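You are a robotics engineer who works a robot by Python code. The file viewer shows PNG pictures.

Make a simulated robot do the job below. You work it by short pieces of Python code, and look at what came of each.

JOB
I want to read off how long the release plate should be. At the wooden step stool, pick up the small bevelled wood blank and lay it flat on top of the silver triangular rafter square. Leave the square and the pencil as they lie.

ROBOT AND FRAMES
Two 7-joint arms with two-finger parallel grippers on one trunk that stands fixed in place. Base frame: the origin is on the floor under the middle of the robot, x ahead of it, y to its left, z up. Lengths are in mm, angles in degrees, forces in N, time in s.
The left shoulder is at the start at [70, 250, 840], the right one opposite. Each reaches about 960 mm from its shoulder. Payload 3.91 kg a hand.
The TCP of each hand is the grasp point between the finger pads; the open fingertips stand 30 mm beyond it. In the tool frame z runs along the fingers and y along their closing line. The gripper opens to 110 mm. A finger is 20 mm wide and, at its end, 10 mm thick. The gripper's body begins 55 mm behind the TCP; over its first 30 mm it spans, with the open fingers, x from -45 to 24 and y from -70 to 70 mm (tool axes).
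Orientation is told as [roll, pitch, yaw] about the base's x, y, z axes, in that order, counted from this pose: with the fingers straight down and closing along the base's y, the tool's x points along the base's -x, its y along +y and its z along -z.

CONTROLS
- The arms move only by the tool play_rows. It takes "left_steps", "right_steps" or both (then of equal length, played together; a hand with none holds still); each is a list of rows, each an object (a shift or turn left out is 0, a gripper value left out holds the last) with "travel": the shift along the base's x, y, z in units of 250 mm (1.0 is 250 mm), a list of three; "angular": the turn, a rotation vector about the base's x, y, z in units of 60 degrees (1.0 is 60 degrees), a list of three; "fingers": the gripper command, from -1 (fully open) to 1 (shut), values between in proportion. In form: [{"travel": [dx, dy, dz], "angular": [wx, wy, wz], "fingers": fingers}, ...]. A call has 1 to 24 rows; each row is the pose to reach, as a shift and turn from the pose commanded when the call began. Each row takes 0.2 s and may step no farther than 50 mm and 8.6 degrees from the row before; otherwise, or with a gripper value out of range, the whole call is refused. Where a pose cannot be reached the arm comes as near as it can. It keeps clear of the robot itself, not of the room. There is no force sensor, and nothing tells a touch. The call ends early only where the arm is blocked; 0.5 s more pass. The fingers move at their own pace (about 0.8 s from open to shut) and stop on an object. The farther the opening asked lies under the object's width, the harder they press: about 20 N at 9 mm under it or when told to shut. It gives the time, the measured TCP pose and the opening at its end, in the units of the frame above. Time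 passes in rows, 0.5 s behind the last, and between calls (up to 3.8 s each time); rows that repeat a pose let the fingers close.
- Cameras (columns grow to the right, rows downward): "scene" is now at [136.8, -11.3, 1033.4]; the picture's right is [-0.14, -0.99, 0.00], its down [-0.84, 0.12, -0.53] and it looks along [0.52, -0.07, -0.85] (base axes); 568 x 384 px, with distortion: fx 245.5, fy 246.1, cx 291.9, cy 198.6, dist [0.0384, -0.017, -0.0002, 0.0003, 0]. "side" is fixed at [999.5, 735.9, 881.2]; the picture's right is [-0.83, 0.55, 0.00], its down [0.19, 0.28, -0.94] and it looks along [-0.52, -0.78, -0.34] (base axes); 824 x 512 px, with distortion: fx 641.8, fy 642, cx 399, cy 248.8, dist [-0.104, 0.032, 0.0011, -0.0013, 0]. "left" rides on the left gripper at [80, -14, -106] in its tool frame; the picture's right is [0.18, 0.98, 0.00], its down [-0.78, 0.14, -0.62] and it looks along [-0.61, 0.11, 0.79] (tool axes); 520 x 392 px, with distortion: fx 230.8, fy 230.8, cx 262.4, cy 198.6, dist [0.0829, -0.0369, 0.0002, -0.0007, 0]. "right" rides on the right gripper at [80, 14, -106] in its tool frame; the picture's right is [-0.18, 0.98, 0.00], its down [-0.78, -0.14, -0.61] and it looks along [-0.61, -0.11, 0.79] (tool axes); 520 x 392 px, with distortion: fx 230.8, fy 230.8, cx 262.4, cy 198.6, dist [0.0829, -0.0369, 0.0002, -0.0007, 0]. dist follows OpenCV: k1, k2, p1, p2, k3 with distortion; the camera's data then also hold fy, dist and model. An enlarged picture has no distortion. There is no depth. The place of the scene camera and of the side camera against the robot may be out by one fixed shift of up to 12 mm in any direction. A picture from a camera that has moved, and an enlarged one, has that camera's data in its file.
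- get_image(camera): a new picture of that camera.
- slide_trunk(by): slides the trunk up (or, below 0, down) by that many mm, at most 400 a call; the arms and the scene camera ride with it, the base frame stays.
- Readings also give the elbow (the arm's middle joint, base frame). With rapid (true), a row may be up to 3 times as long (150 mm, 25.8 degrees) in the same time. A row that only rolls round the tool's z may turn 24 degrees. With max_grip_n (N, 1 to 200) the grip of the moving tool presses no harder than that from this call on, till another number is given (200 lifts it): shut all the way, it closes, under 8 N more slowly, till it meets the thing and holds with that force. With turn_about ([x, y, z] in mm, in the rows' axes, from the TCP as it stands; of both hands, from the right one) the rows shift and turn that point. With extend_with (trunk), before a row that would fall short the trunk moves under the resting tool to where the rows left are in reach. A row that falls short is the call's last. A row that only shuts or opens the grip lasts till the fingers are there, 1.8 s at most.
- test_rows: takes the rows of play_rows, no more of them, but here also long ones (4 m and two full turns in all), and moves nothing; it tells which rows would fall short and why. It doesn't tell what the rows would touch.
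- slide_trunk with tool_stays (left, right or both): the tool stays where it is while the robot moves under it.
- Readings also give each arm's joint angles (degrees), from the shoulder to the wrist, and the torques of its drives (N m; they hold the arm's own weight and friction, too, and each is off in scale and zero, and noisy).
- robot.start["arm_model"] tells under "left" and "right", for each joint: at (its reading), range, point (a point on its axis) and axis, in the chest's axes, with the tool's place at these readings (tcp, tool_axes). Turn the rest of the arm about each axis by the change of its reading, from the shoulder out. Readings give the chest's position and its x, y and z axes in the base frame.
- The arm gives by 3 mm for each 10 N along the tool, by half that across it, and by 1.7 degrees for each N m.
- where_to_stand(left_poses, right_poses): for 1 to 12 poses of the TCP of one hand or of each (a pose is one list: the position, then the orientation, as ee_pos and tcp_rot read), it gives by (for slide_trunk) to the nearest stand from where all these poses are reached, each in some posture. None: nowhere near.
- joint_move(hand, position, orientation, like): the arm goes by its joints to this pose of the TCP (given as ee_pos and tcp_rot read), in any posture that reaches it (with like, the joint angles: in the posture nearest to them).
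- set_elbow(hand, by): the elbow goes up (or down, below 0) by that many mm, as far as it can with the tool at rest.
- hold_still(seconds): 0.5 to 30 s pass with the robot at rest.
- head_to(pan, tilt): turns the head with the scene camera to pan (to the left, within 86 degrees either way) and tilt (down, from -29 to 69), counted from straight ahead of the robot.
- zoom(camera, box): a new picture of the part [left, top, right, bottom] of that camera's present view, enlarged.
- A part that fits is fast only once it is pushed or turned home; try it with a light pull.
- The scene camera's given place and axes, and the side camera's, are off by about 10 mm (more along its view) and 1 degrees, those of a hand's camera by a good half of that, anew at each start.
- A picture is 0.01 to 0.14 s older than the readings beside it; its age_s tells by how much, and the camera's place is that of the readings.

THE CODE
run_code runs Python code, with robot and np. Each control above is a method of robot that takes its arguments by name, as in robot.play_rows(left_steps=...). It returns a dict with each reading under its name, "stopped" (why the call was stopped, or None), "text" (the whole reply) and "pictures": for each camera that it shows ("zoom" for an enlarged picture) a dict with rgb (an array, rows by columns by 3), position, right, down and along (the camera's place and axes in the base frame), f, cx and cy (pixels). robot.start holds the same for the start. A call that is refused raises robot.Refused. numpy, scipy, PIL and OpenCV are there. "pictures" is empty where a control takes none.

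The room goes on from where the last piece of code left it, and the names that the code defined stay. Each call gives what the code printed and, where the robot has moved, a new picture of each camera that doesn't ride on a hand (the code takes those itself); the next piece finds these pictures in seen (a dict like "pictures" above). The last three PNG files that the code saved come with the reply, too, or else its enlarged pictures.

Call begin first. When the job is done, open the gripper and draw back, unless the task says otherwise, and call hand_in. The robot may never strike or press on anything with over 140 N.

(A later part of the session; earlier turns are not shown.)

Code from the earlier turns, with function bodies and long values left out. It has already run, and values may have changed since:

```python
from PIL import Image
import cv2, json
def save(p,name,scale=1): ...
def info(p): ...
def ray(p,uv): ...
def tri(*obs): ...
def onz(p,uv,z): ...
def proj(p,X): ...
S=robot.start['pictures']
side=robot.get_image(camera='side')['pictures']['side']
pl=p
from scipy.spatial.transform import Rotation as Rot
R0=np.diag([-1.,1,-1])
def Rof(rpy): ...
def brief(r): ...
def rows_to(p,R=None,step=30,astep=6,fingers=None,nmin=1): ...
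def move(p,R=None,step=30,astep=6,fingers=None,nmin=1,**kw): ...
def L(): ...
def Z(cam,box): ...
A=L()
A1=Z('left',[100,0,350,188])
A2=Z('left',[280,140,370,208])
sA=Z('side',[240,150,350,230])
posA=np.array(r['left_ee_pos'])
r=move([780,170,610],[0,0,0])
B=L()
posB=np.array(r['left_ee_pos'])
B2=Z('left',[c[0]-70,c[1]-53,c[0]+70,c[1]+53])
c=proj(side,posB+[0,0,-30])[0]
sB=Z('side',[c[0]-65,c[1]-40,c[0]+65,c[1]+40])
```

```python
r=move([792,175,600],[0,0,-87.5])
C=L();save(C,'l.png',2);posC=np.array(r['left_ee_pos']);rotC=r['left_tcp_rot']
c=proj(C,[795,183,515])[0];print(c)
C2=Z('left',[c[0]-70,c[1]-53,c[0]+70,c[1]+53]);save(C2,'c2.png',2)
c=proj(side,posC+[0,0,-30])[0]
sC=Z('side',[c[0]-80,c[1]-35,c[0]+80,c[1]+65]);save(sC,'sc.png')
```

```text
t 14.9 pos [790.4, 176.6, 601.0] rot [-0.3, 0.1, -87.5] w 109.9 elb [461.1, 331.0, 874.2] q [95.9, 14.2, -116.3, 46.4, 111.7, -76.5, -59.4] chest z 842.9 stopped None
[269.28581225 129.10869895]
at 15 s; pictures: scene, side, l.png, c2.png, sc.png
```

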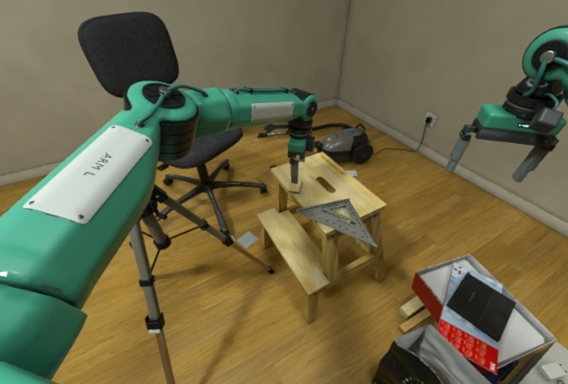

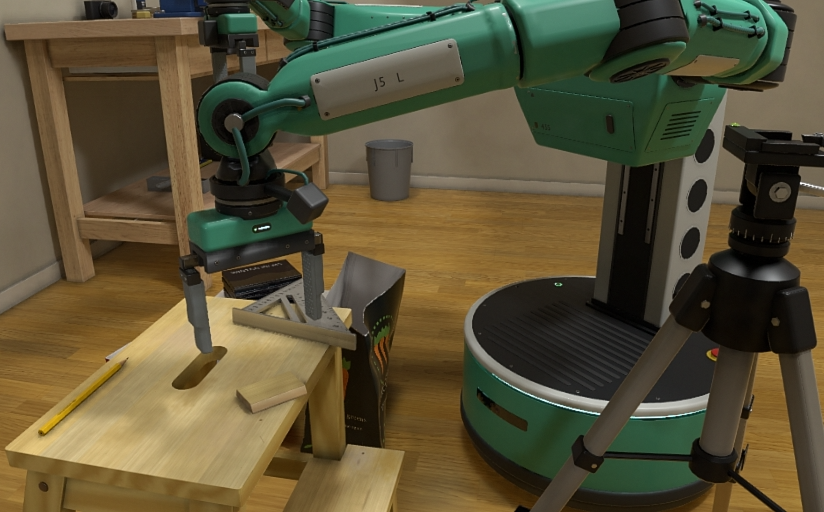

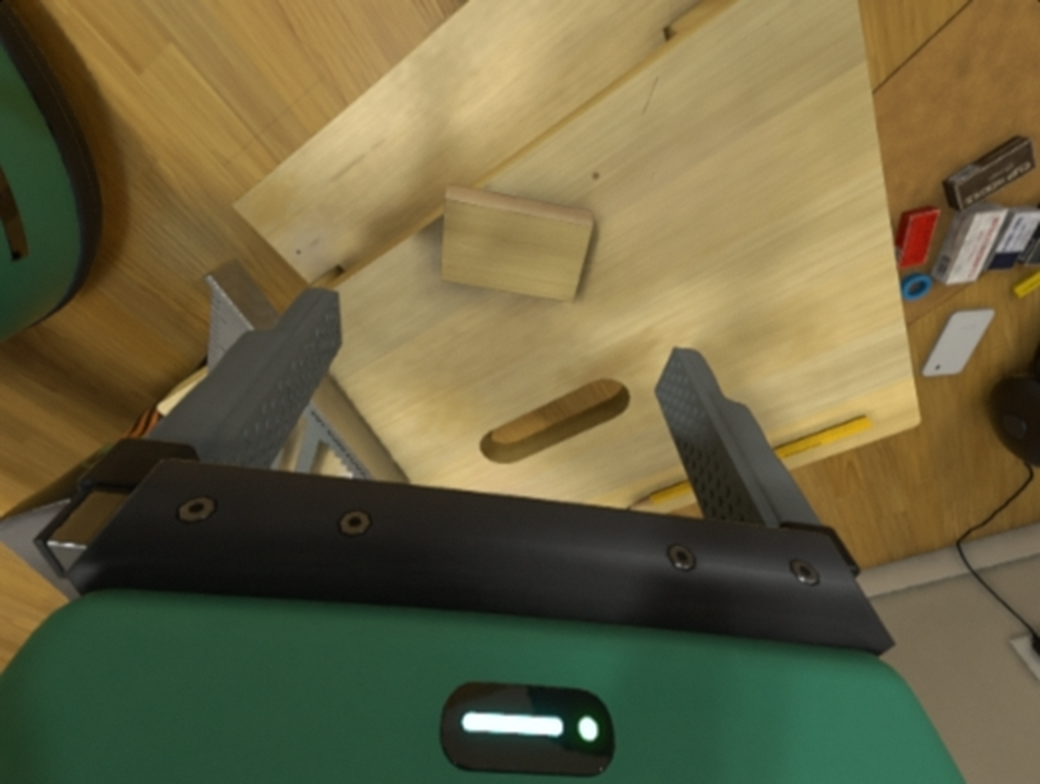

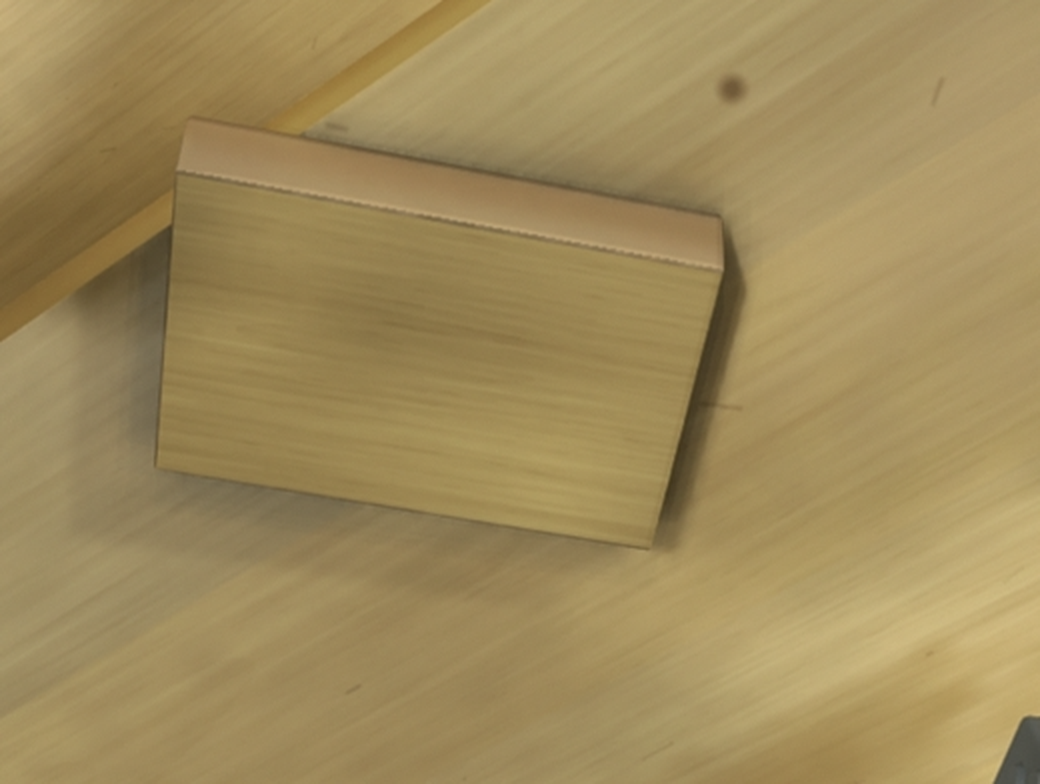

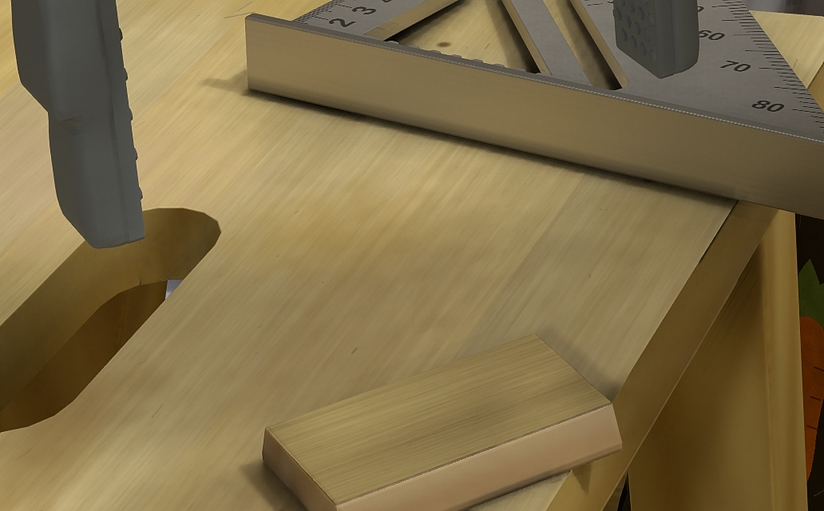

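```python
h=lambda u,v:((u+.5)/2-.5,(v+.5)/2-.5)
# z4 was saved only as a picture: take the same camera data again
z4=Z('side',[225,360,320,425]); z5=Z('side',[225,270,365,360])
obs={
 'T_nr':[(A2,h(411,230)),(B2,h(388,94)),(C2,h(156,466)),(z4,(549,89))],
 'T_nl':[(A2,h(677,261)),(B2,h(679,133)),(C2,h(177,171)),(z4,(666,195))],
 'T_fl':[(A2,h(531,646)),(B2,h(585,571)),(C2,h(722,269)),(z4,(245,350))],
 'T_fr':[(A2,h(293,621)),(B2,h(339,542)),(C2,h(650,548)),(z4,(137,233))],
 'B_nr':[(A2,h(372,191)),(B2,h(363,66))],
 'B_nl':[(A2,h(685,228)),(B2,h(698,112)),(C2,h(189,117)),(z4,(682,265))],
 'B_fl':[(B2,h(603,545)),(C2,h(721,216)),(z4,(261,423))],
 'B_fr':[(A2,h(257,581)),(B2,h(317,511)),(z4,(131,279))],
 'knot':[(B2,h(696,535)),(C2,h(732,89)),(z4,(321,469))],
 'scr':[(A2,h(105,353)),(B2,h(119,256)),(C2,h(353,689)),(z4,(271,114))],
 'knot2':[(A1,h(416,413)),(z5,(281,246))],
 'piv':[(A1,h(385,594)),(z5,(58,216)),(B,h(52,147))],
 'fend':[(A1,h(952,371)),(z5,(752,366)),(C,h(209,275))],
}
for k,v in obs.items():
    print(k,tri(*v), tri(*[o for o in v if o[0] is not z4 and o[0] is not z5]) if len(v)>2 else '')
```

```text
T_nr (array([759.8, 160.2, 516. ]), [4.7, 1.4, 6.3, 0.7]) (array([759.9, 160.3, 514.9]), [4.8, 1.6, 6.1])
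T_nl (array([758.2, 194.2, 516. ]), [4.8, 1.3, 6.0, 0.4]) (array([758.4, 194.3, 515.1]), [4.8, 1.4, 6.0])
T_fl (array([818.9, 196.6, 514.7]), [4.5, 1.3, 6.6, 1.2]) (array([818.9, 196.9, 514. ]), [4.9, 1.7, 6.2])
T_fr (array([820.6, 162.6, 514.7]), [4.1, 1.2, 6.4, 1.7]) (array([820.3, 162.8, 514.1]), [4.6, 1.6, 5.9])
B_nr (array([764.7, 156.3, 500.5]), [1.6, 1.6]) 
B_nl (array([758. , 197.5, 506.8]), [4.7, 1.5, 5.9, 0.2]) (array([758.1, 197.6, 506.3]), [4.7, 1.5, 6.0])
B_fl (array([817.8, 201.3, 506.2]), [2.9, 5.2, 2.4]) (array([815.7, 201.9, 508.8]), [3.9, 3.9])
B_fr (array([822.9, 158. , 506.5]), [2.1, 1.6, 0.8]) (array([829. , 159.5, 497.4]), [1.1, 1.1])
knot (array([814.8, 214.1, 505.4]), [2.6, 5.0, 2.4]) (array([813. , 214.6, 507.3]), [3.7, 3.7])
scr (array([789. , 129.4, 506. ]), [4.3, 1.4, 6.6, 1.7]) (array([788.8, 129.6, 505.2]), [4.8, 1.8, 6.1])
knot2 (array([713.9,  -1.9, 509.9]), [0.8, 0.8]) 
piv (array([763.9,  -5.9, 527.5]), [1.3, 1.5, 2.6]) (array([765.8,  -7.9, 522.2]), [1.3, 1.3])
fend (array([669.4, 145.7, 527.5]), [5.5, 1.6, 5.6]) (array([669.5, 145.9, 524.9]), [5.4, 5.4])
at 15 s; pictures: 035_zoom.png, 036_zoom.png
```

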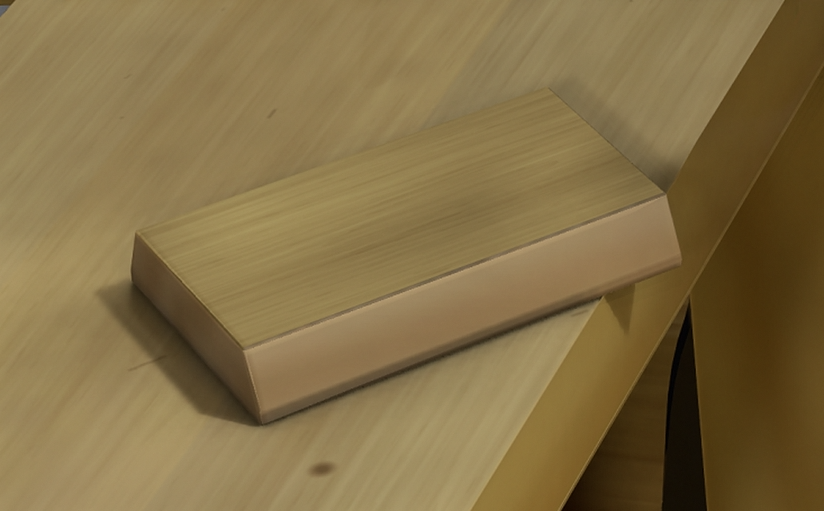

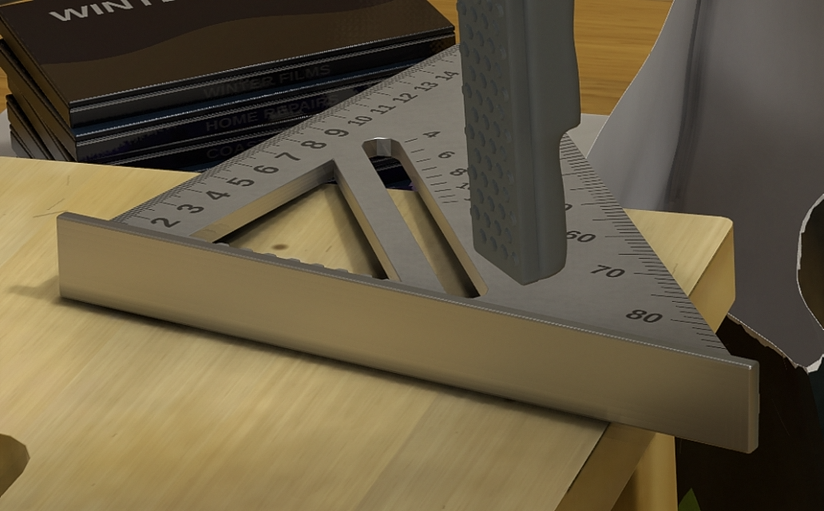

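```python
F1=Z('left',[130,130,200,183]);F2=Z('left',[305,160,375,213])
save(F1,'f1.png',2);save(F2,'f2.png',2)
def toolpt(pos,rot,t): return np.array(pos)+Rof(rot).as_matrix()@R0@np.array(t,float)
for s,F in((-1,F1),(1,F2)):
    for x in(-10,10):
        print(s,x,(proj(F,toolpt(posC,rotC,[x,55*s,30]))[0]+.5)*2, proj(sC,toolpt(posC,rotC,[x,55*s,30]))[0],proj(sB,toolpt(posB,[-.1,.2,0],[x,55*s,30]))[0],proj(sA,toolpt(posA,[0,.2,0],[x,55*s,30]))[0])
```

```text
-1 -10 [710.51740352 562.40538038] [633.71723389  88.84285357] [241.71271492 150.93576793] [255.05451331 311.69417339]
-1 10 [690.5145726  156.45505419] [679.58255001 123.12671504] [350.23643083 123.42050232] [350.4330011  296.31616897]
1 -10 [437.92879145 462.41529013] [137.76589545 239.82257972] [504.70803744 411.98249834] [507.23207944 453.04850033]
1 10 [596.25077496 115.45123515] [175.90156925 281.2344246 ] [623.87023512 376.2824321 ] [610.46958543 433.74436908]
at 15 s; pictures: f1.png, f2.png
```

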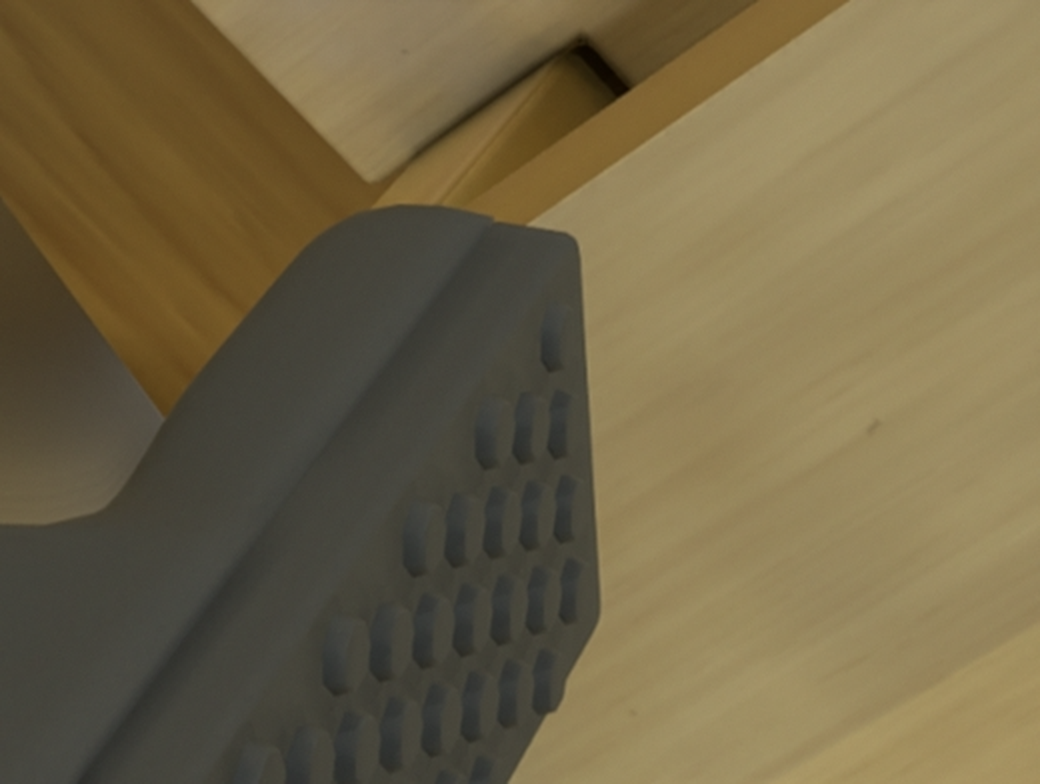

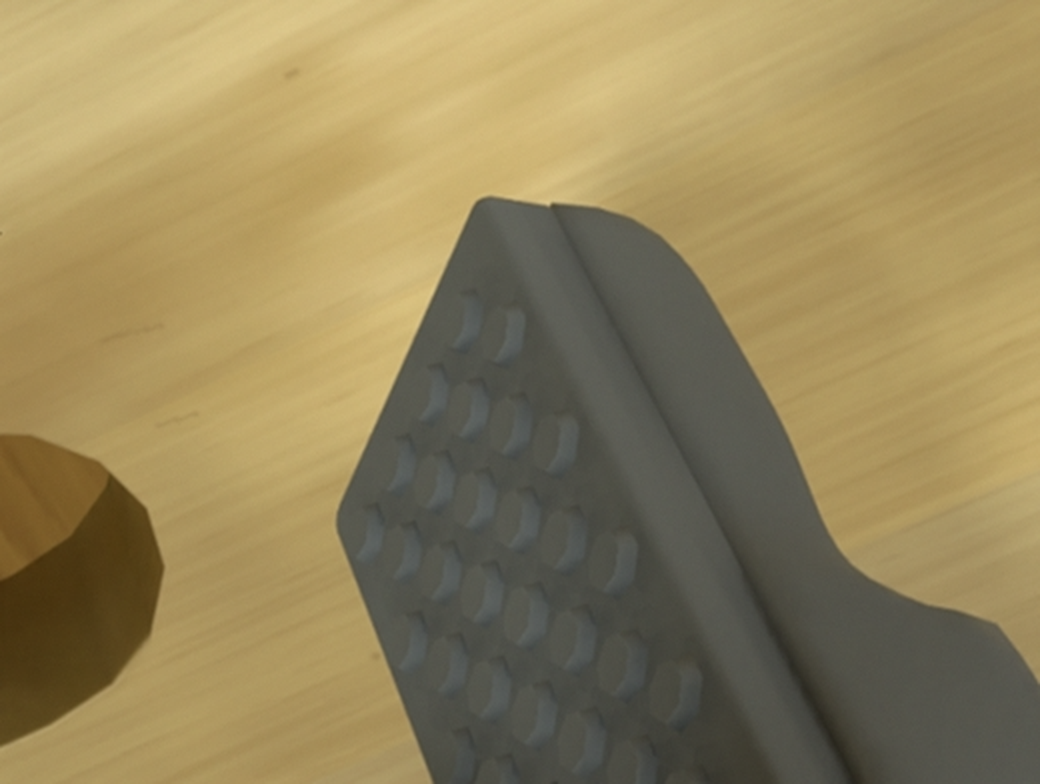

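```python
from scipy.optimize import least_squares
def kind(p): return 'side' if np.linalg.norm(np.array(p['position'])-side['position'])<1 else 'hand'
def corr(p,x):
    q=dict(p);M=np.stack([p['right'],p['down'],p['along']],1)
    q['position']=np.array(p['position'])+M@x[:3]
    M2=M@Rot.from_rotvec(x[3:],degrees=True).as_matrix()
    q['right'],q['down'],q['along']=M2.T
    return q
rotA=[0,.2,0];rotB=[-.1,.2,0];W=55.5
known=[(F1,h(578,228),toolpt(posC,rotC,[10,-W,30])),(F1,h(602,620),toolpt(posC,rotC,[-10,-W,30])),
(F2,h(481,192),toolpt(posC,rotC,[10,W,30])),(F2,h(333,522),toolpt(posC,rotC,[-10,W,30])),
(sA,(233,263),toolpt(posA,rotA,[-10,-W,30])),(sA,(328,249),toolpt(posA,rotA,[10,-W,30])),
(sB,(219,96),toolpt(posB,rotB,[-10,-W,30])),(sB,(328,70),toolpt(posB,rotB,[10,-W,30])),
(sC,(659,79),toolpt(posC,rotC,[10,-W,30])),(sC,(145,238),toolpt(posC,rotC,[10,W,30]))]
def resid(p,uv,X):
    o,d=ray(p,uv);v=X-o;return v-d*(v@d)
def BA():
    global cal,PT
    names=list(obs)
    x0=np.concatenate([np.zeros(12)]+[tri(*obs[k])[0] for k in names])
    def f(x):
        c={'hand':x[:6],'side':x[6:12]};out=[x[:3]/5,x[3:6]/.6,x[6:9]/12,x[9:12]/1]
        for i,k in enumerate(names):
            for p,uv in obs[k]: out.append(resid(corr(p,c[kind(p)]),uv,x[12+3*i:15+3*i])/.5)
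        for p,uv,X in known: out.append(resid(corr(p,c[kind(p)]),uv,X)/.4)
        return np.concatenate(out)
    s=least_squares(f,x0,loss='soft_l1');x=s.x
    cal={'hand':x[:6],'side':x[6:12]};print({k:v.round(2) for k,v in cal.items()})
    PT={}
    for i,k in enumerate(names):
        PT[k]=x[12+3*i:15+3*i];print(k,PT[k].round(1),[round(float(np.linalg.norm(resid(cc(p),uv,PT[k]))),1) for p,uv in obs[k]])
    print([round(float(np.linalg.norm(resid(cc(p),uv,X))),1) for p,uv,X in known])
def cc(p): return corr(p,cal[kind(p)])
BA()
```

```text
{'hand': array([ 2.67, -1.03, -0.92,  0.58,  0.88, -0.38]), 'side': array([11.36,  8.4 ,  1.89, -0.13, -0.56,  0.3 ])}
T_nr [759.2 165.4 508.6] [0.4, 0.5, 0.2, 0.3]
T_nl [757.2 200.1 508.5] [0.3, 0.3, 0.1, 0.2]
T_fl [818.7 203.6 508.4] [0.1, 0.0, 0.3, 0.1]
T_fr [820.7 169.  508.5] [0.2, 0.3, 0.2, 0.1]
B_nr [758.7 161.6 501.1] [0.1, 0.1]
B_nl [756.9 203.6 499.1] [0.3, 0.2, 0.1, 0.1]
B_fl [818.8 207.1 499.5] [0.3, 0.2, 0.1]
B_fr [821.2 165.3 499.5] [0.3, 0.2, 0.1]
knot [815.6 220.2 498.6] [0.2, 0.2, 0.2]
scr [789.2 134.6 499. ] [0.2, 0.4, 0.4, 0.3]
knot2 [712.6   1.8 500.5] [0.0, 0.0]
piv [763.2  -2.5 520.2] [0.4, 0.3, 0.4]
fend [667.8 149.2 519.2] [0.4, 0.4, 0.3]
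[0.9, 0.6, 0.3, 0.2, 0.0, 0.3, 0.6, 0.5, 0.3, 0.7]
at 15 s; pictures: none, as the robot has not moved
```

```python
mk={'d10':((180,22),(482,85)),'d20':((292,86),(500,119)),'d30':((381,134),(518,150)),'d40':((458,175),(536,178)),'d50':((529,212),(555,206)),'d60':((603,246),(579,237)),'d70':((682,282),(608,272)),'d80':((775,323),(644,316)),
'r2':((386,503),(165,221)),'r4':((350,439),(215,195)),'r6':((314,371),(265,169)),'r8':((275,297),(312,145)),'r10':((231,217),(359,121)),'r14':((135,35),(446,76))}
P=[]
for k,(a,b) in mk.items():
    X,e=tri((cc(A1),h(*a)),(cc(z5),b));print(k,X,e);P.append(X)
P=np.array(P);co=np.linalg.lstsq(np.c_[P[:,:2]-[680,50],np.ones(len(P))],P[:,2],rcond=None)[0];print(co,(np.c_[P[:,:2]-[680,50],np.ones(len(P))]@co-P[:,2]).round(1))
nrm=np.array([-co[0],-co[1],1]);nrm/=np.linalg.norm(nrm);print(nrm,np.degrees(np.arccos(nrm[2])))
P0=np.array([680,50,co[2]])
def onpl(p,uv,off=0):
    o,d=ray(p,uv);return o+d*((P0+off*nrm-o)@nrm)/(d@nrm)
# top-down picture
def ortho(p,x0,x1,y0,y1,zf,s=4):
    xs=np.arange(x1,x0,-1/s);ys=np.arange(y1,y0,-1/s)
    X,Y=np.meshgrid(xs,ys,indexing='ij');Zz=zf(X,Y)
    uv=proj(p,np.stack([X,Y,Zz],-1).reshape(-1,3)).reshape(X.shape+(2,)).astype(np.float32)
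    im=cv2.remap(p['rgb'],uv[...,0],uv[...,1],cv2.INTER_CUBIC)
    return np.ascontiguousarray(im),(lambda P:(int(round((y1-P[1])*s)),int(round((x1-P[0])*s))))
zb=lambda X,Y:co[0]*(X-680)+co[1]*(Y-50)+co[2]
im,px=ortho(cc(A1),600,800,-100,170,zb)
for x in range(600,801,20):
    cv2.putText(im,str(x),(0,px((x,0))[1]),0,.4,(255,0,0));cv2.line(im,px((x,170)),px((x,165)),(255,0,0))
for y in range(-100,171,20):
    cv2.putText(im,str(y),(px((0,y))[0],20),0,.4,(255,0,0));cv2.line(im,px((800,y)),px((797,y)),(255,0,0))
Image.fromarray(im).save('o.png')
for n,uv in dict(a=(524,133),b=(733,242),c=(262,363),d=(833,424),e=(30,575),f=(627,45)).items(): print(n,onz(cc(A1),h(*uv),499.5))
```

```text
d10 [632.  -57.3 501.3] [0.0, 0.0]
d20 [639.5 -30.8 503.2] [0.1, 0.1]
d30 [645.1  -8.8 504.2] [0.1, 0.1]
d40 [650.   11.  505.4] [0.0, 0.0]
d50 [654.4  30.  506.4] [0.1, 0.1]
d60 [658.2  50.1 507.3] [0.1, 0.1]
d70 [662.3  72.5 508.5] [0.2, 0.2]
d80 [667.1  99.4 510. ] [0.1, 0.1]
r2 [737.8  -4.4 511.2] [0.2, 0.2]
r4 [721.2 -15.5 509.3] [0.2, 0.2]
r6 [704.5 -25.8 507.9] [0.1, 0.1]
r8 [687.8 -36.3 506.1] [0.2, 0.2]
r10 [670.8 -47.2 504.5] [0.0, 0.0]
r14 [636.9 -68.5 501.1] [0.2, 0.2]
[7.24874101e-02 3.89523446e-02 5.08996044e+02] [ 0.  -0.3 -0.  -0.1 -0.   0.1  0.1 -0.  -0.1  0.1 -0.1  0.1  0.   0.2]
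[-0.07224322 -0.03882112  0.99663124] 4.7042929621697755
a [638.2  26.1 499.5]
b [651.7  84.5 499.5]
c [707.4 -42.7 499.5]
d [692.4 125.1 499.5]
e [ 788.4 -120.9  499.5]
f [615.6  49.2 499.5]
at 15 s; pictures: o.png
```

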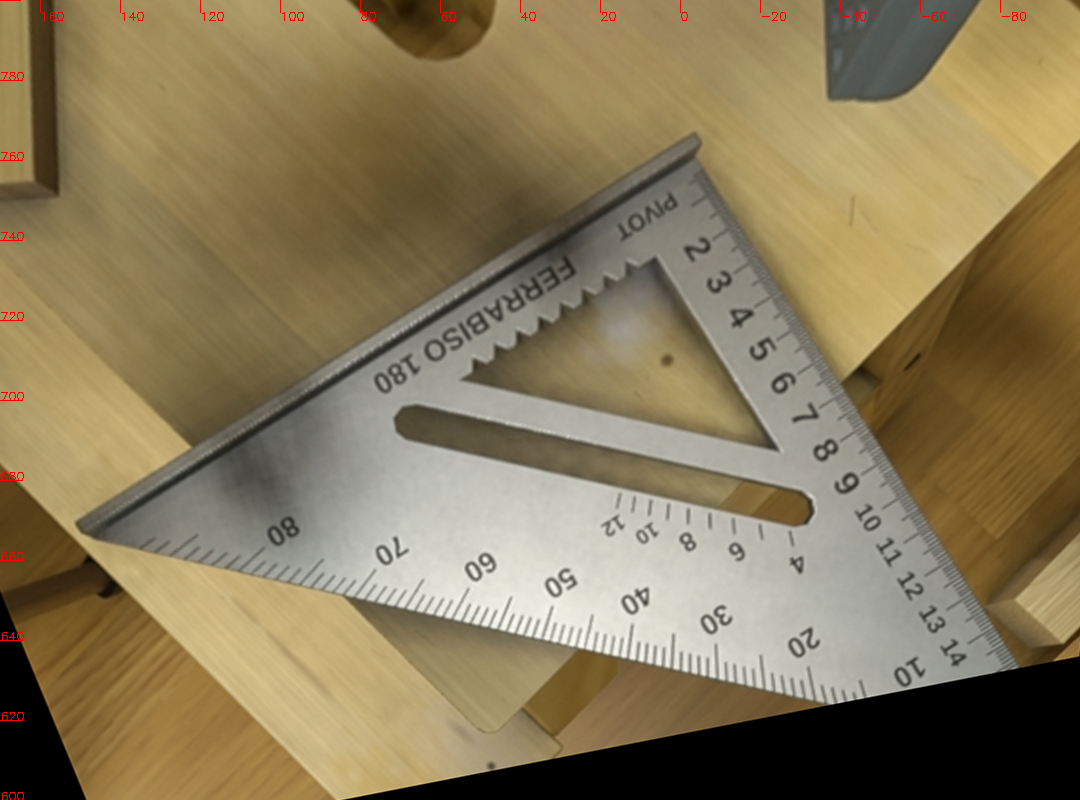

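```python
print('tripod bubble',tri((cc(side),(1172/1.6,201/1.6)),(pl,(652/2,384/2))))
r=robot.set_elbow(hand='left',by=45);brief(r)
def fing(w): return 1-2*w/110
r=move([789,184.5,565],[0,0,-86.7],step=15,fingers=fing(84),nmin=5)
D=L();save(D,'l.png',2)
```

```text
tripod bubble (array([489.2, 471.9, 794.2]), [3.9, 3.9])
t 16.0 pos [792.3, 174.8, 601.9] rot [-0.2, 0.0, -87.4] w 109.9 elb [460.4, 296.8, 919.8] q [103.3, 8.5, -140.2, 46.5, 135.6, -68.3, -64.9] chest z 840.5 stopped None
t 17.6 pos [788.0, 184.9, 564.4] rot [-0.3, 0.1, -87.0] w 83.8 elb [461.2, 316.2, 889.3] q [97.7, 11.6, -131.8, 46.5, 125.3, -68.1, -62.1] chest z 846.3 stopped None
at 18 s; pictures: scene, side, l.png
```

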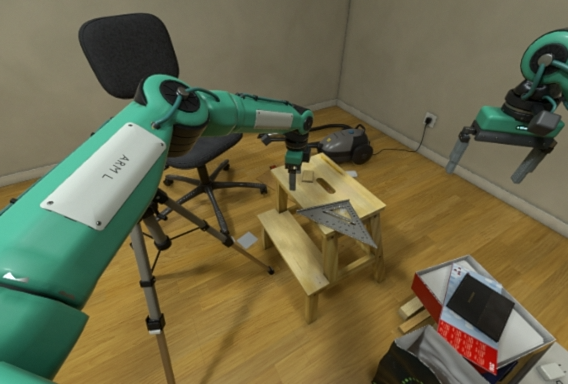

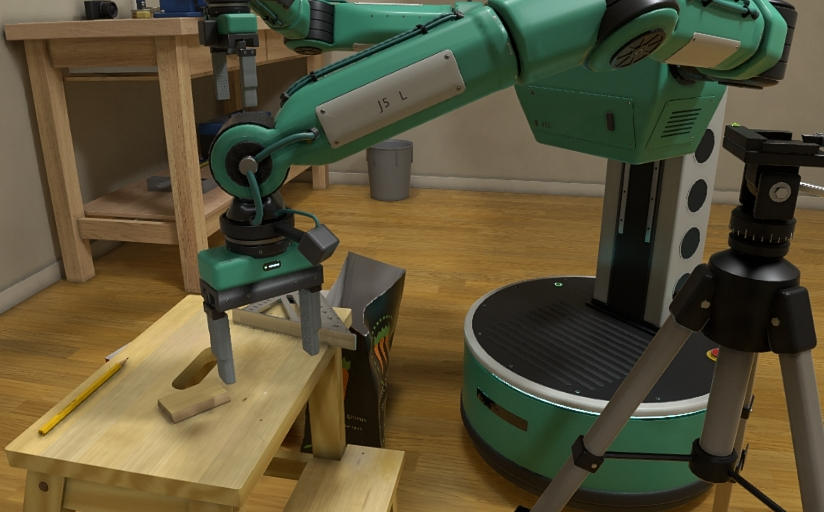

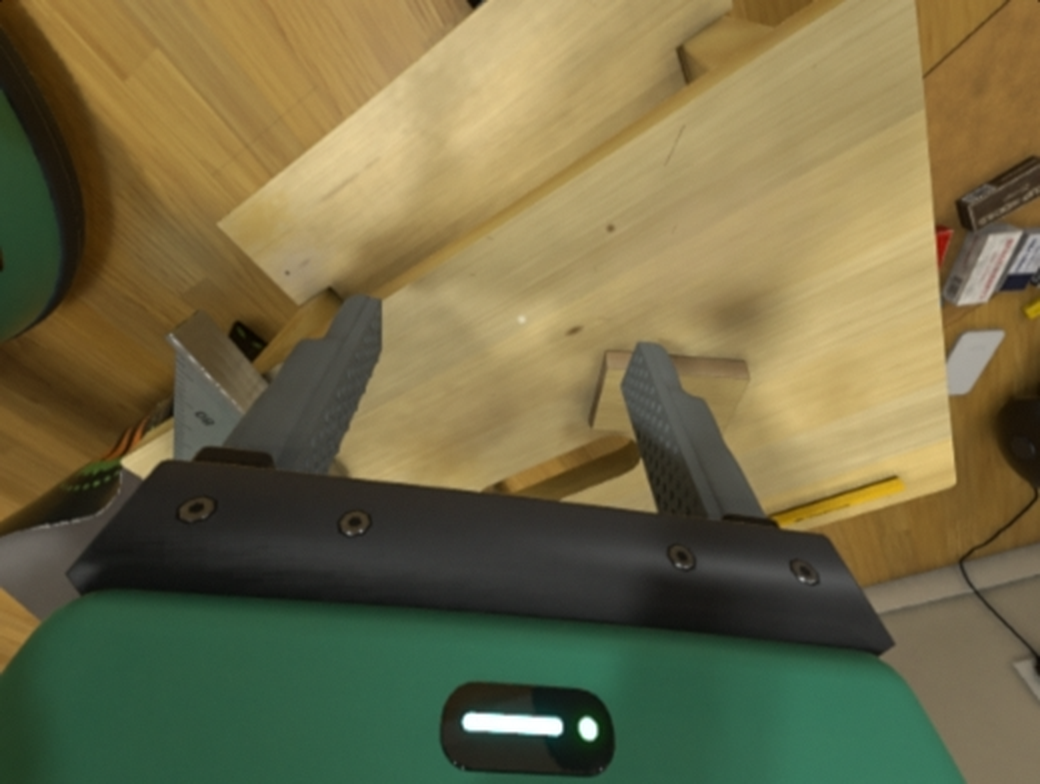

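```python
s1=Z('side',[140,365,250,433])
r=robot.hold_still(seconds=2);brief(r)
s2=Z('side',[140,365,250,433]);save(s2,'s2.png')
print('diff',np.abs(cv2.GaussianBlur(s1['rgb'].astype(float),(0,0),2)-cv2.GaussianBlur(s2['rgb'].astype(float),(0,0),2)).max())
D2=Z('left',[275,150,395,240]);save(D2,'d2.png',2)
s3=robot.get_image(camera='side')['pictures']['side']
a=np.vstack([S['side']['rgb'][265:512,0:420],s3['rgb'][265:512,0:420]]);Image.fromarray(a).resize((840,988),Image.LANCZOS).save('cmp.png')
```

```text
t 19.7 pos [788.0, 185.0, 564.5] rot [-0.3, 0.1, -87.0] w 83.8 elb [461.2, 316.2, 889.3] q [97.7, 11.6, -131.8, 46.5, 125.3, -68.1, -62.1] chest z 846.3 stopped None
diff 129.0741231392546
at 20 s; pictures: scene, side, s2.png, d2.png, cmp.png
```

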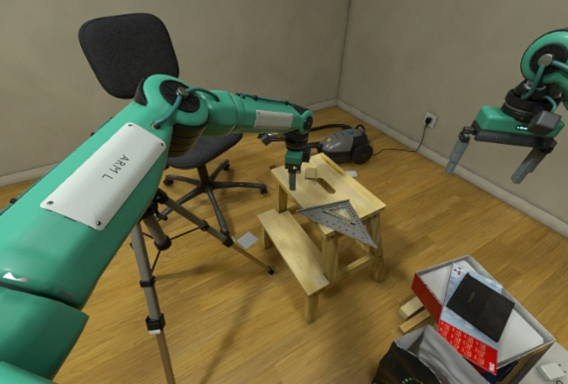

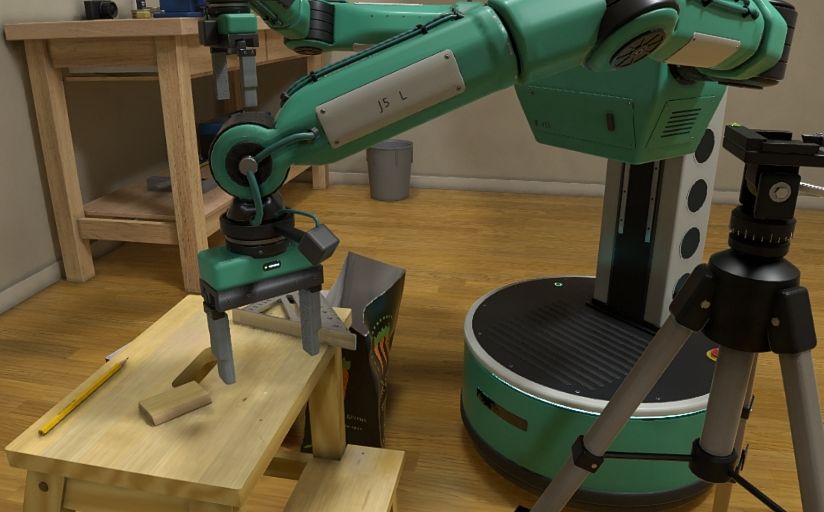

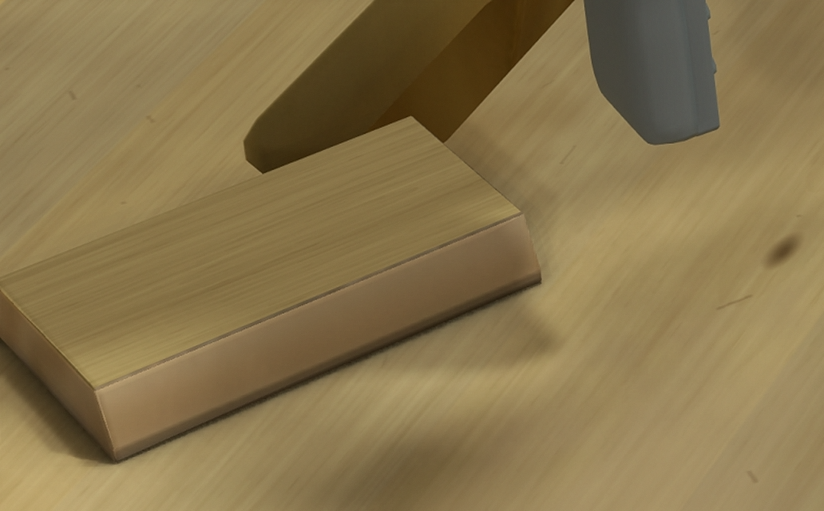

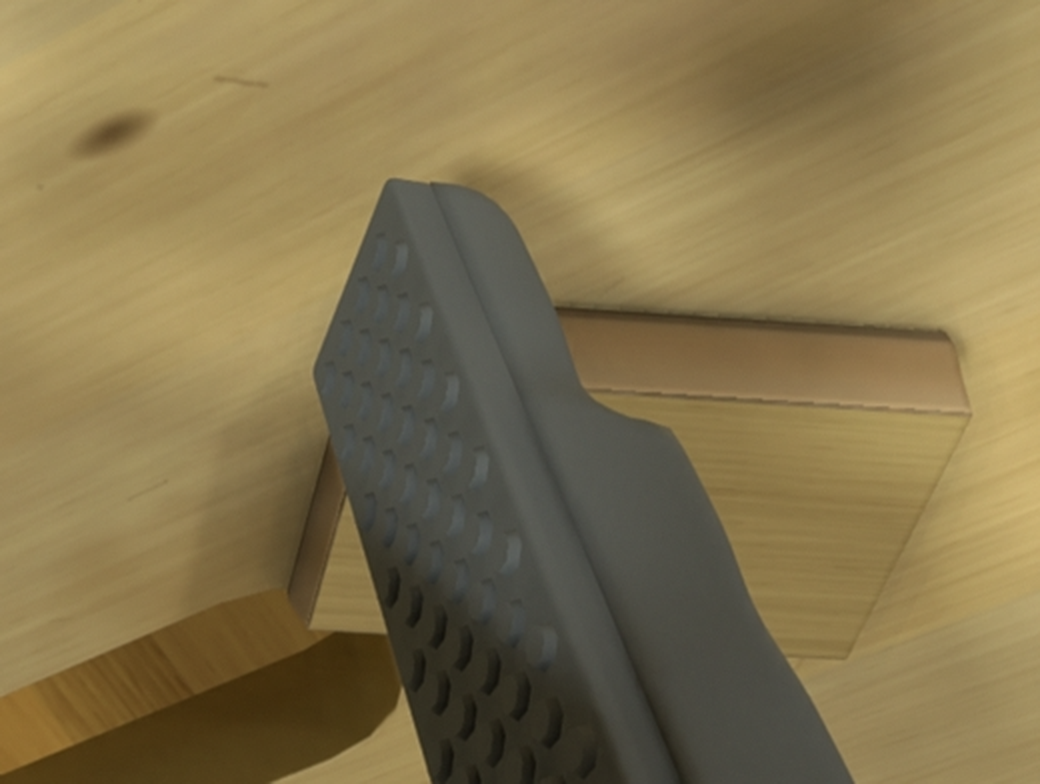

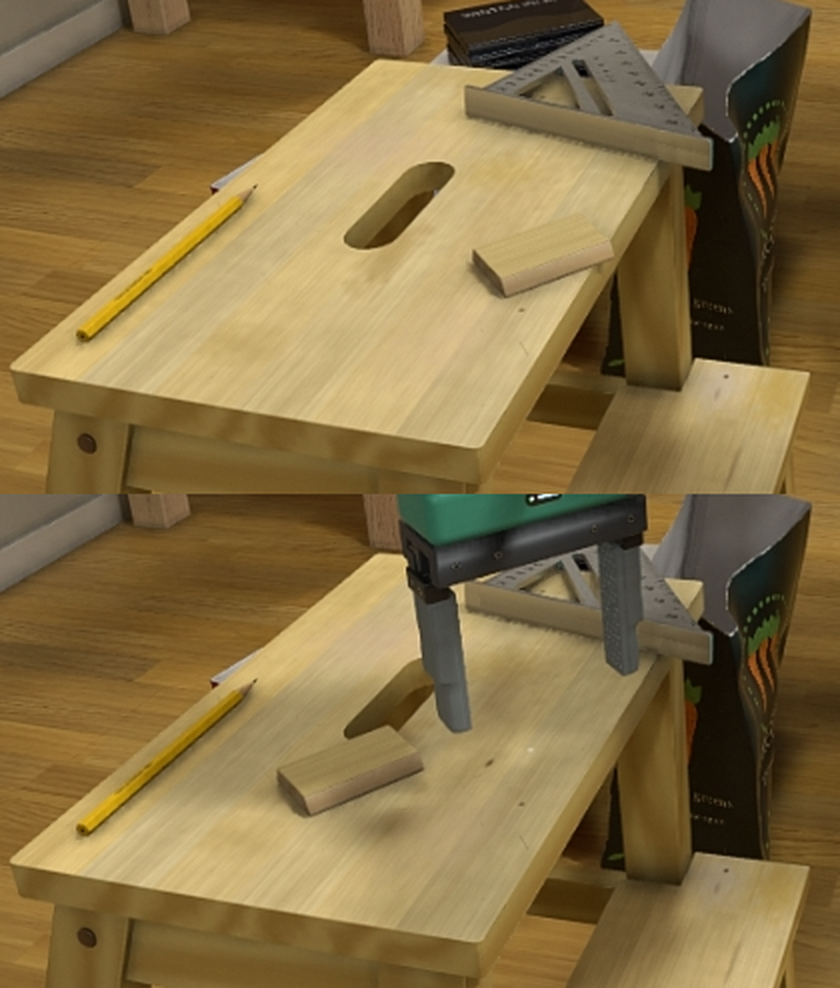

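```python
def blur(p): return cv2.GaussianBlur(p['rgb'].astype(float),(0,0),3)
s1=Z('side',[120,362,230,430])
r=robot.hold_still(seconds=3);brief(r)
s2=Z('side',[120,362,230,430]);save(s2,'s2.png')
print('diff',np.abs(blur(s1)-blur(s2)).max())
```

```text
t 22.7 pos [788.0, 185.0, 564.5] rot [-0.3, 0.1, -87.0] w 83.8 elb [461.2, 316.2, 889.3] q [97.7, 11.6, -131.8, 46.5, 125.3, -68.1, -62.1] chest z 846.3 stopped None
diff 1.129840300736646
at 23 s; pictures: scene, side, s2.png
```

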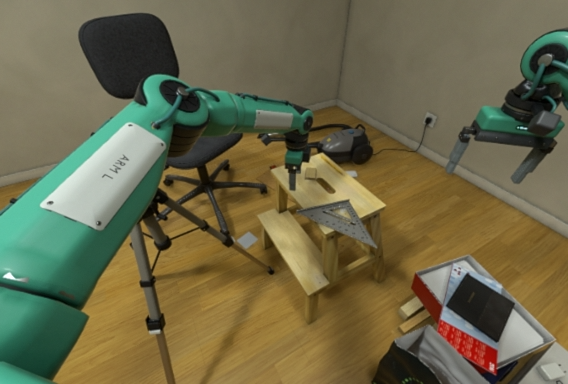

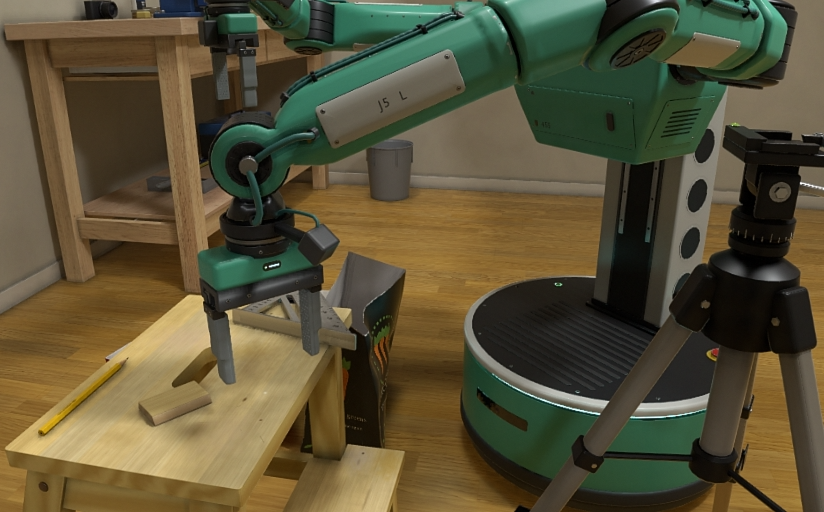

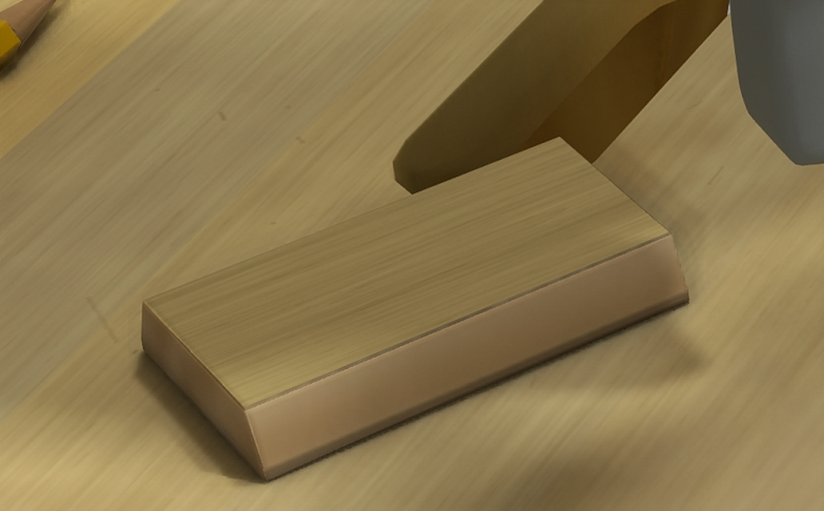

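```python
cs=np.array([onz(cc(s2),uv,508.5) for uv in [(561,138),(670,234),(246,409),(143,302)]]);print(cs,cs.mean(0))
print([onz(cc(D2),h(*uv),508.5) for uv in [(309,629),(971,414),(847,659)]])
ax=(cs[2]+cs[3]-cs[0]-cs[1])/2;ang=np.degrees(np.arctan2(ax[1],ax[0]));print(ax,ang)
bc=cs.mean(0)
for z in (570,532):
    rows,_=rows_to([bc[0],bc[1],z],[0,0,ang-90]);print(robot.test_rows(left_steps=rows)['text'])
print(robot.where_to_stand(left_poses=[[bc[0],bc[1],532,0,0,ang-90],[bc[0],bc[1],570,0,0,ang-90]])['text'])
```

```text
[[853.3 126.6 508.5]
 [847.9 161.1 508.5]
 [908.7 171.2 508.5]
 [914.7 136.7 508.5]] [881.15 148.9  508.5 ]
[array([853.5, 128.6, 508.5]), array([908.1, 172.9, 508.5]), array([913.7, 138.9, 508.5])]
[61.1 10.1  0. ] 9.386272638254134
left hand would fall short: row 3, 4 (row 3: the arm is stretched; short by 26.0 mm and 2.0 degrees; no clear posture reaches the last pose from here; with extend_with the robot looks for a place from which the rows are in reach)
left hand would fall short: row 2, 3, 4 (row 2: the arm is stretched; short by 4.0 mm and 0.0 degrees; no clear posture reaches the last pose from here; with extend_with the robot looks for a place from which the rows are in reach)
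by: None
at 23 s; pictures: scene, side
```

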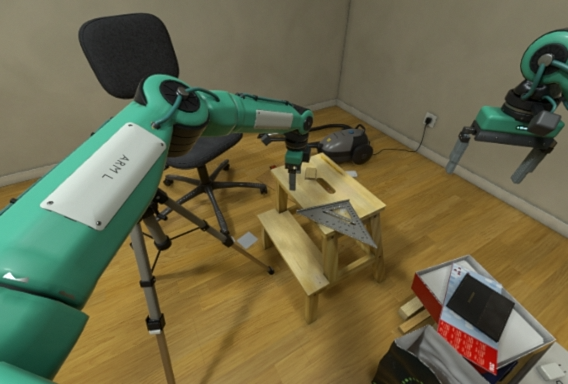

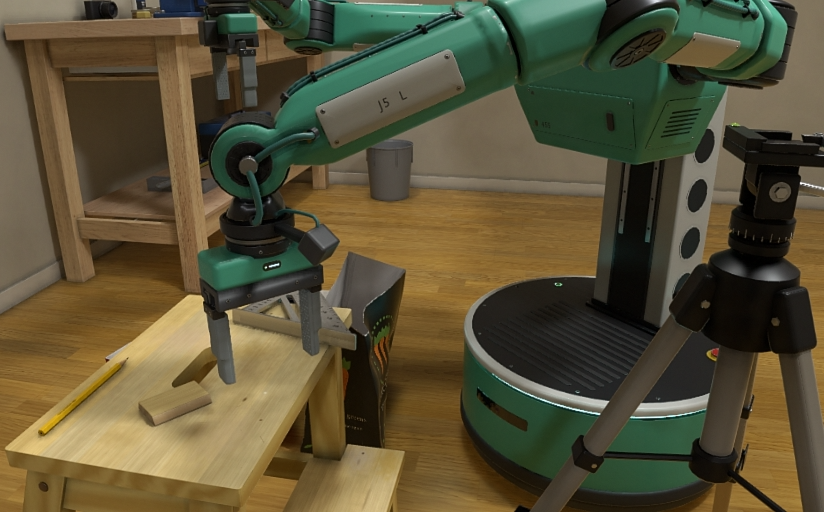

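```python
r=move([788,180,600],step=20)
r=move([800,160,600],[0,-10,9.5],astep=7)
rows,_=rows_to([877.5,149.4,532.5],[0,-25,9.5]);print(robot.test_rows(left_steps=rows)['text'])
r=move([865,147.5,575],[0,-25,9.5],step=15,astep=3,fingers=fing(66))
E=L();save(E,'l.png',2)
```

```text
t 23.6 pos [786.0, 178.8, 600.0] rot [-0.4, 0.1, -86.6] w 83.8 elb [459.8, 327.5, 894.5] q [98.4, 13.9, -123.9, 48.4, 118.3, -72.8, -58.8] chest z 849.0 stopped None
t 26.8 pos [798.3, 159.6, 601.2] rot [0.0, -10.0, 9.4] w 83.8 elb [456.3, 332.1, 898.7] q [99.8, 14.6, -123.4, 55.3, 108.9, -63.8, 45.7] chest z 846.8 stopped None
every row is in reach
t 28.3 pos [864.0, 149.2, 576.1] rot [-0.2, -25.0, 9.6] w 66.0 elb [467.8, 295.3, 863.5] q [94.0, 9.0, -122.9, 44.8, 97.1, -52.7, 49.1] chest z 846.3 stopped None
at 28 s; pictures: scene, side, l.png
```

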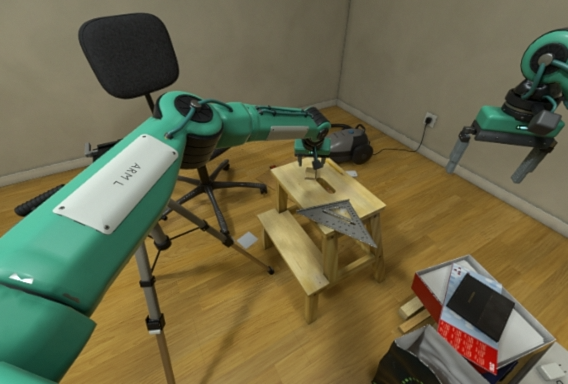

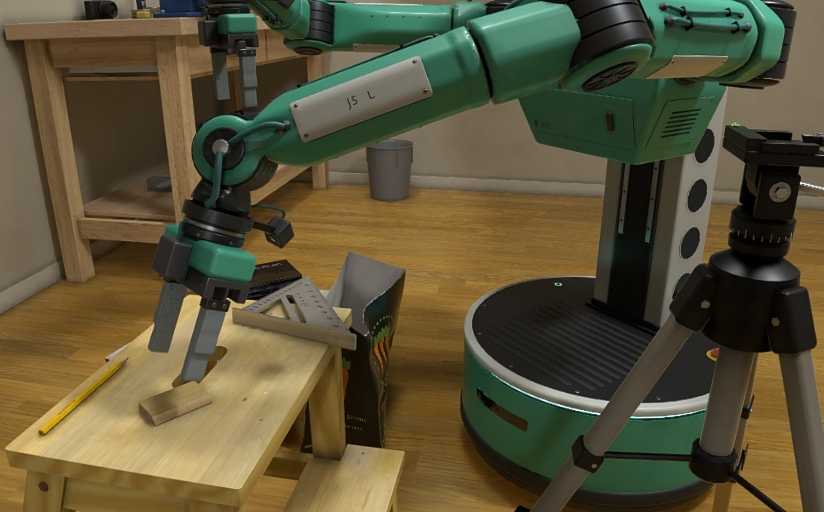

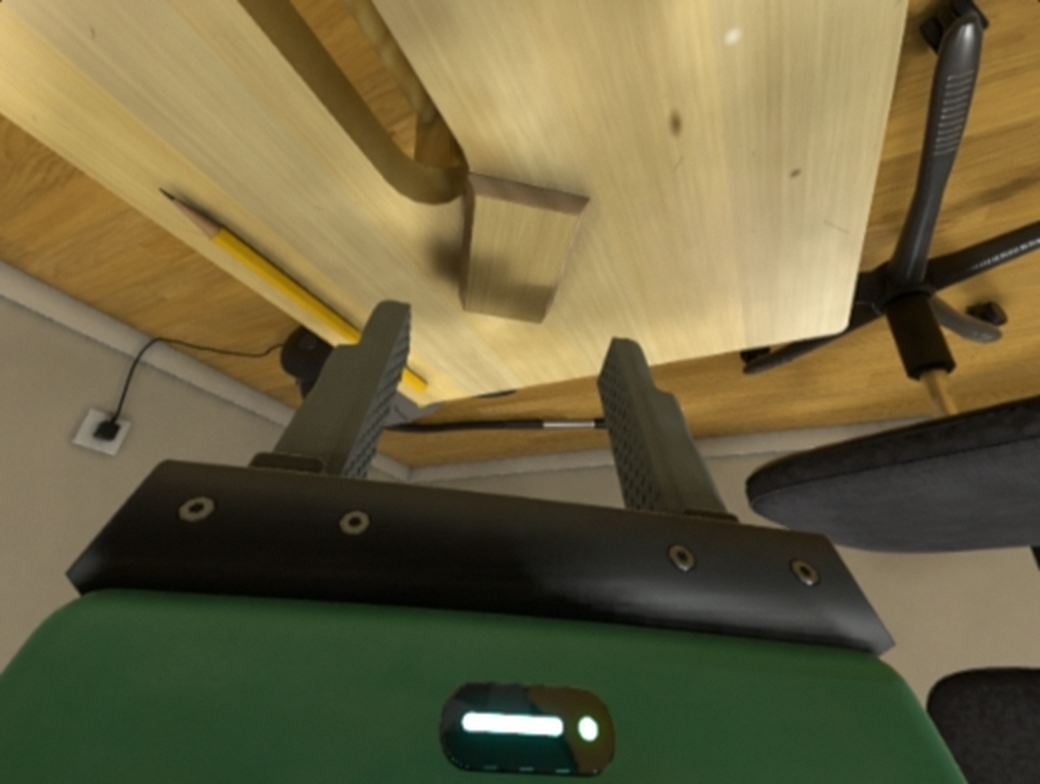

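```python
r=move([876.5,149.4,543],step=8)
E2=Z('left',[195,90,335,196]);save(E2,'e2.png',2)
s2=Z('side',[120,362,230,430]);save(s2,'s2.png')
```

```text
t 29.7 pos [875.1, 150.6, 543.4] rot [-0.2, -25.0, 9.6] w 66.0 elb [467.5, 278.7, 832.4] q [89.4, 6.7, -121.3, 37.5, 97.1, -51.6, 45.2] chest z 846.3 stopped None
at 30 s; pictures: scene, side, e2.png, s2.png
```

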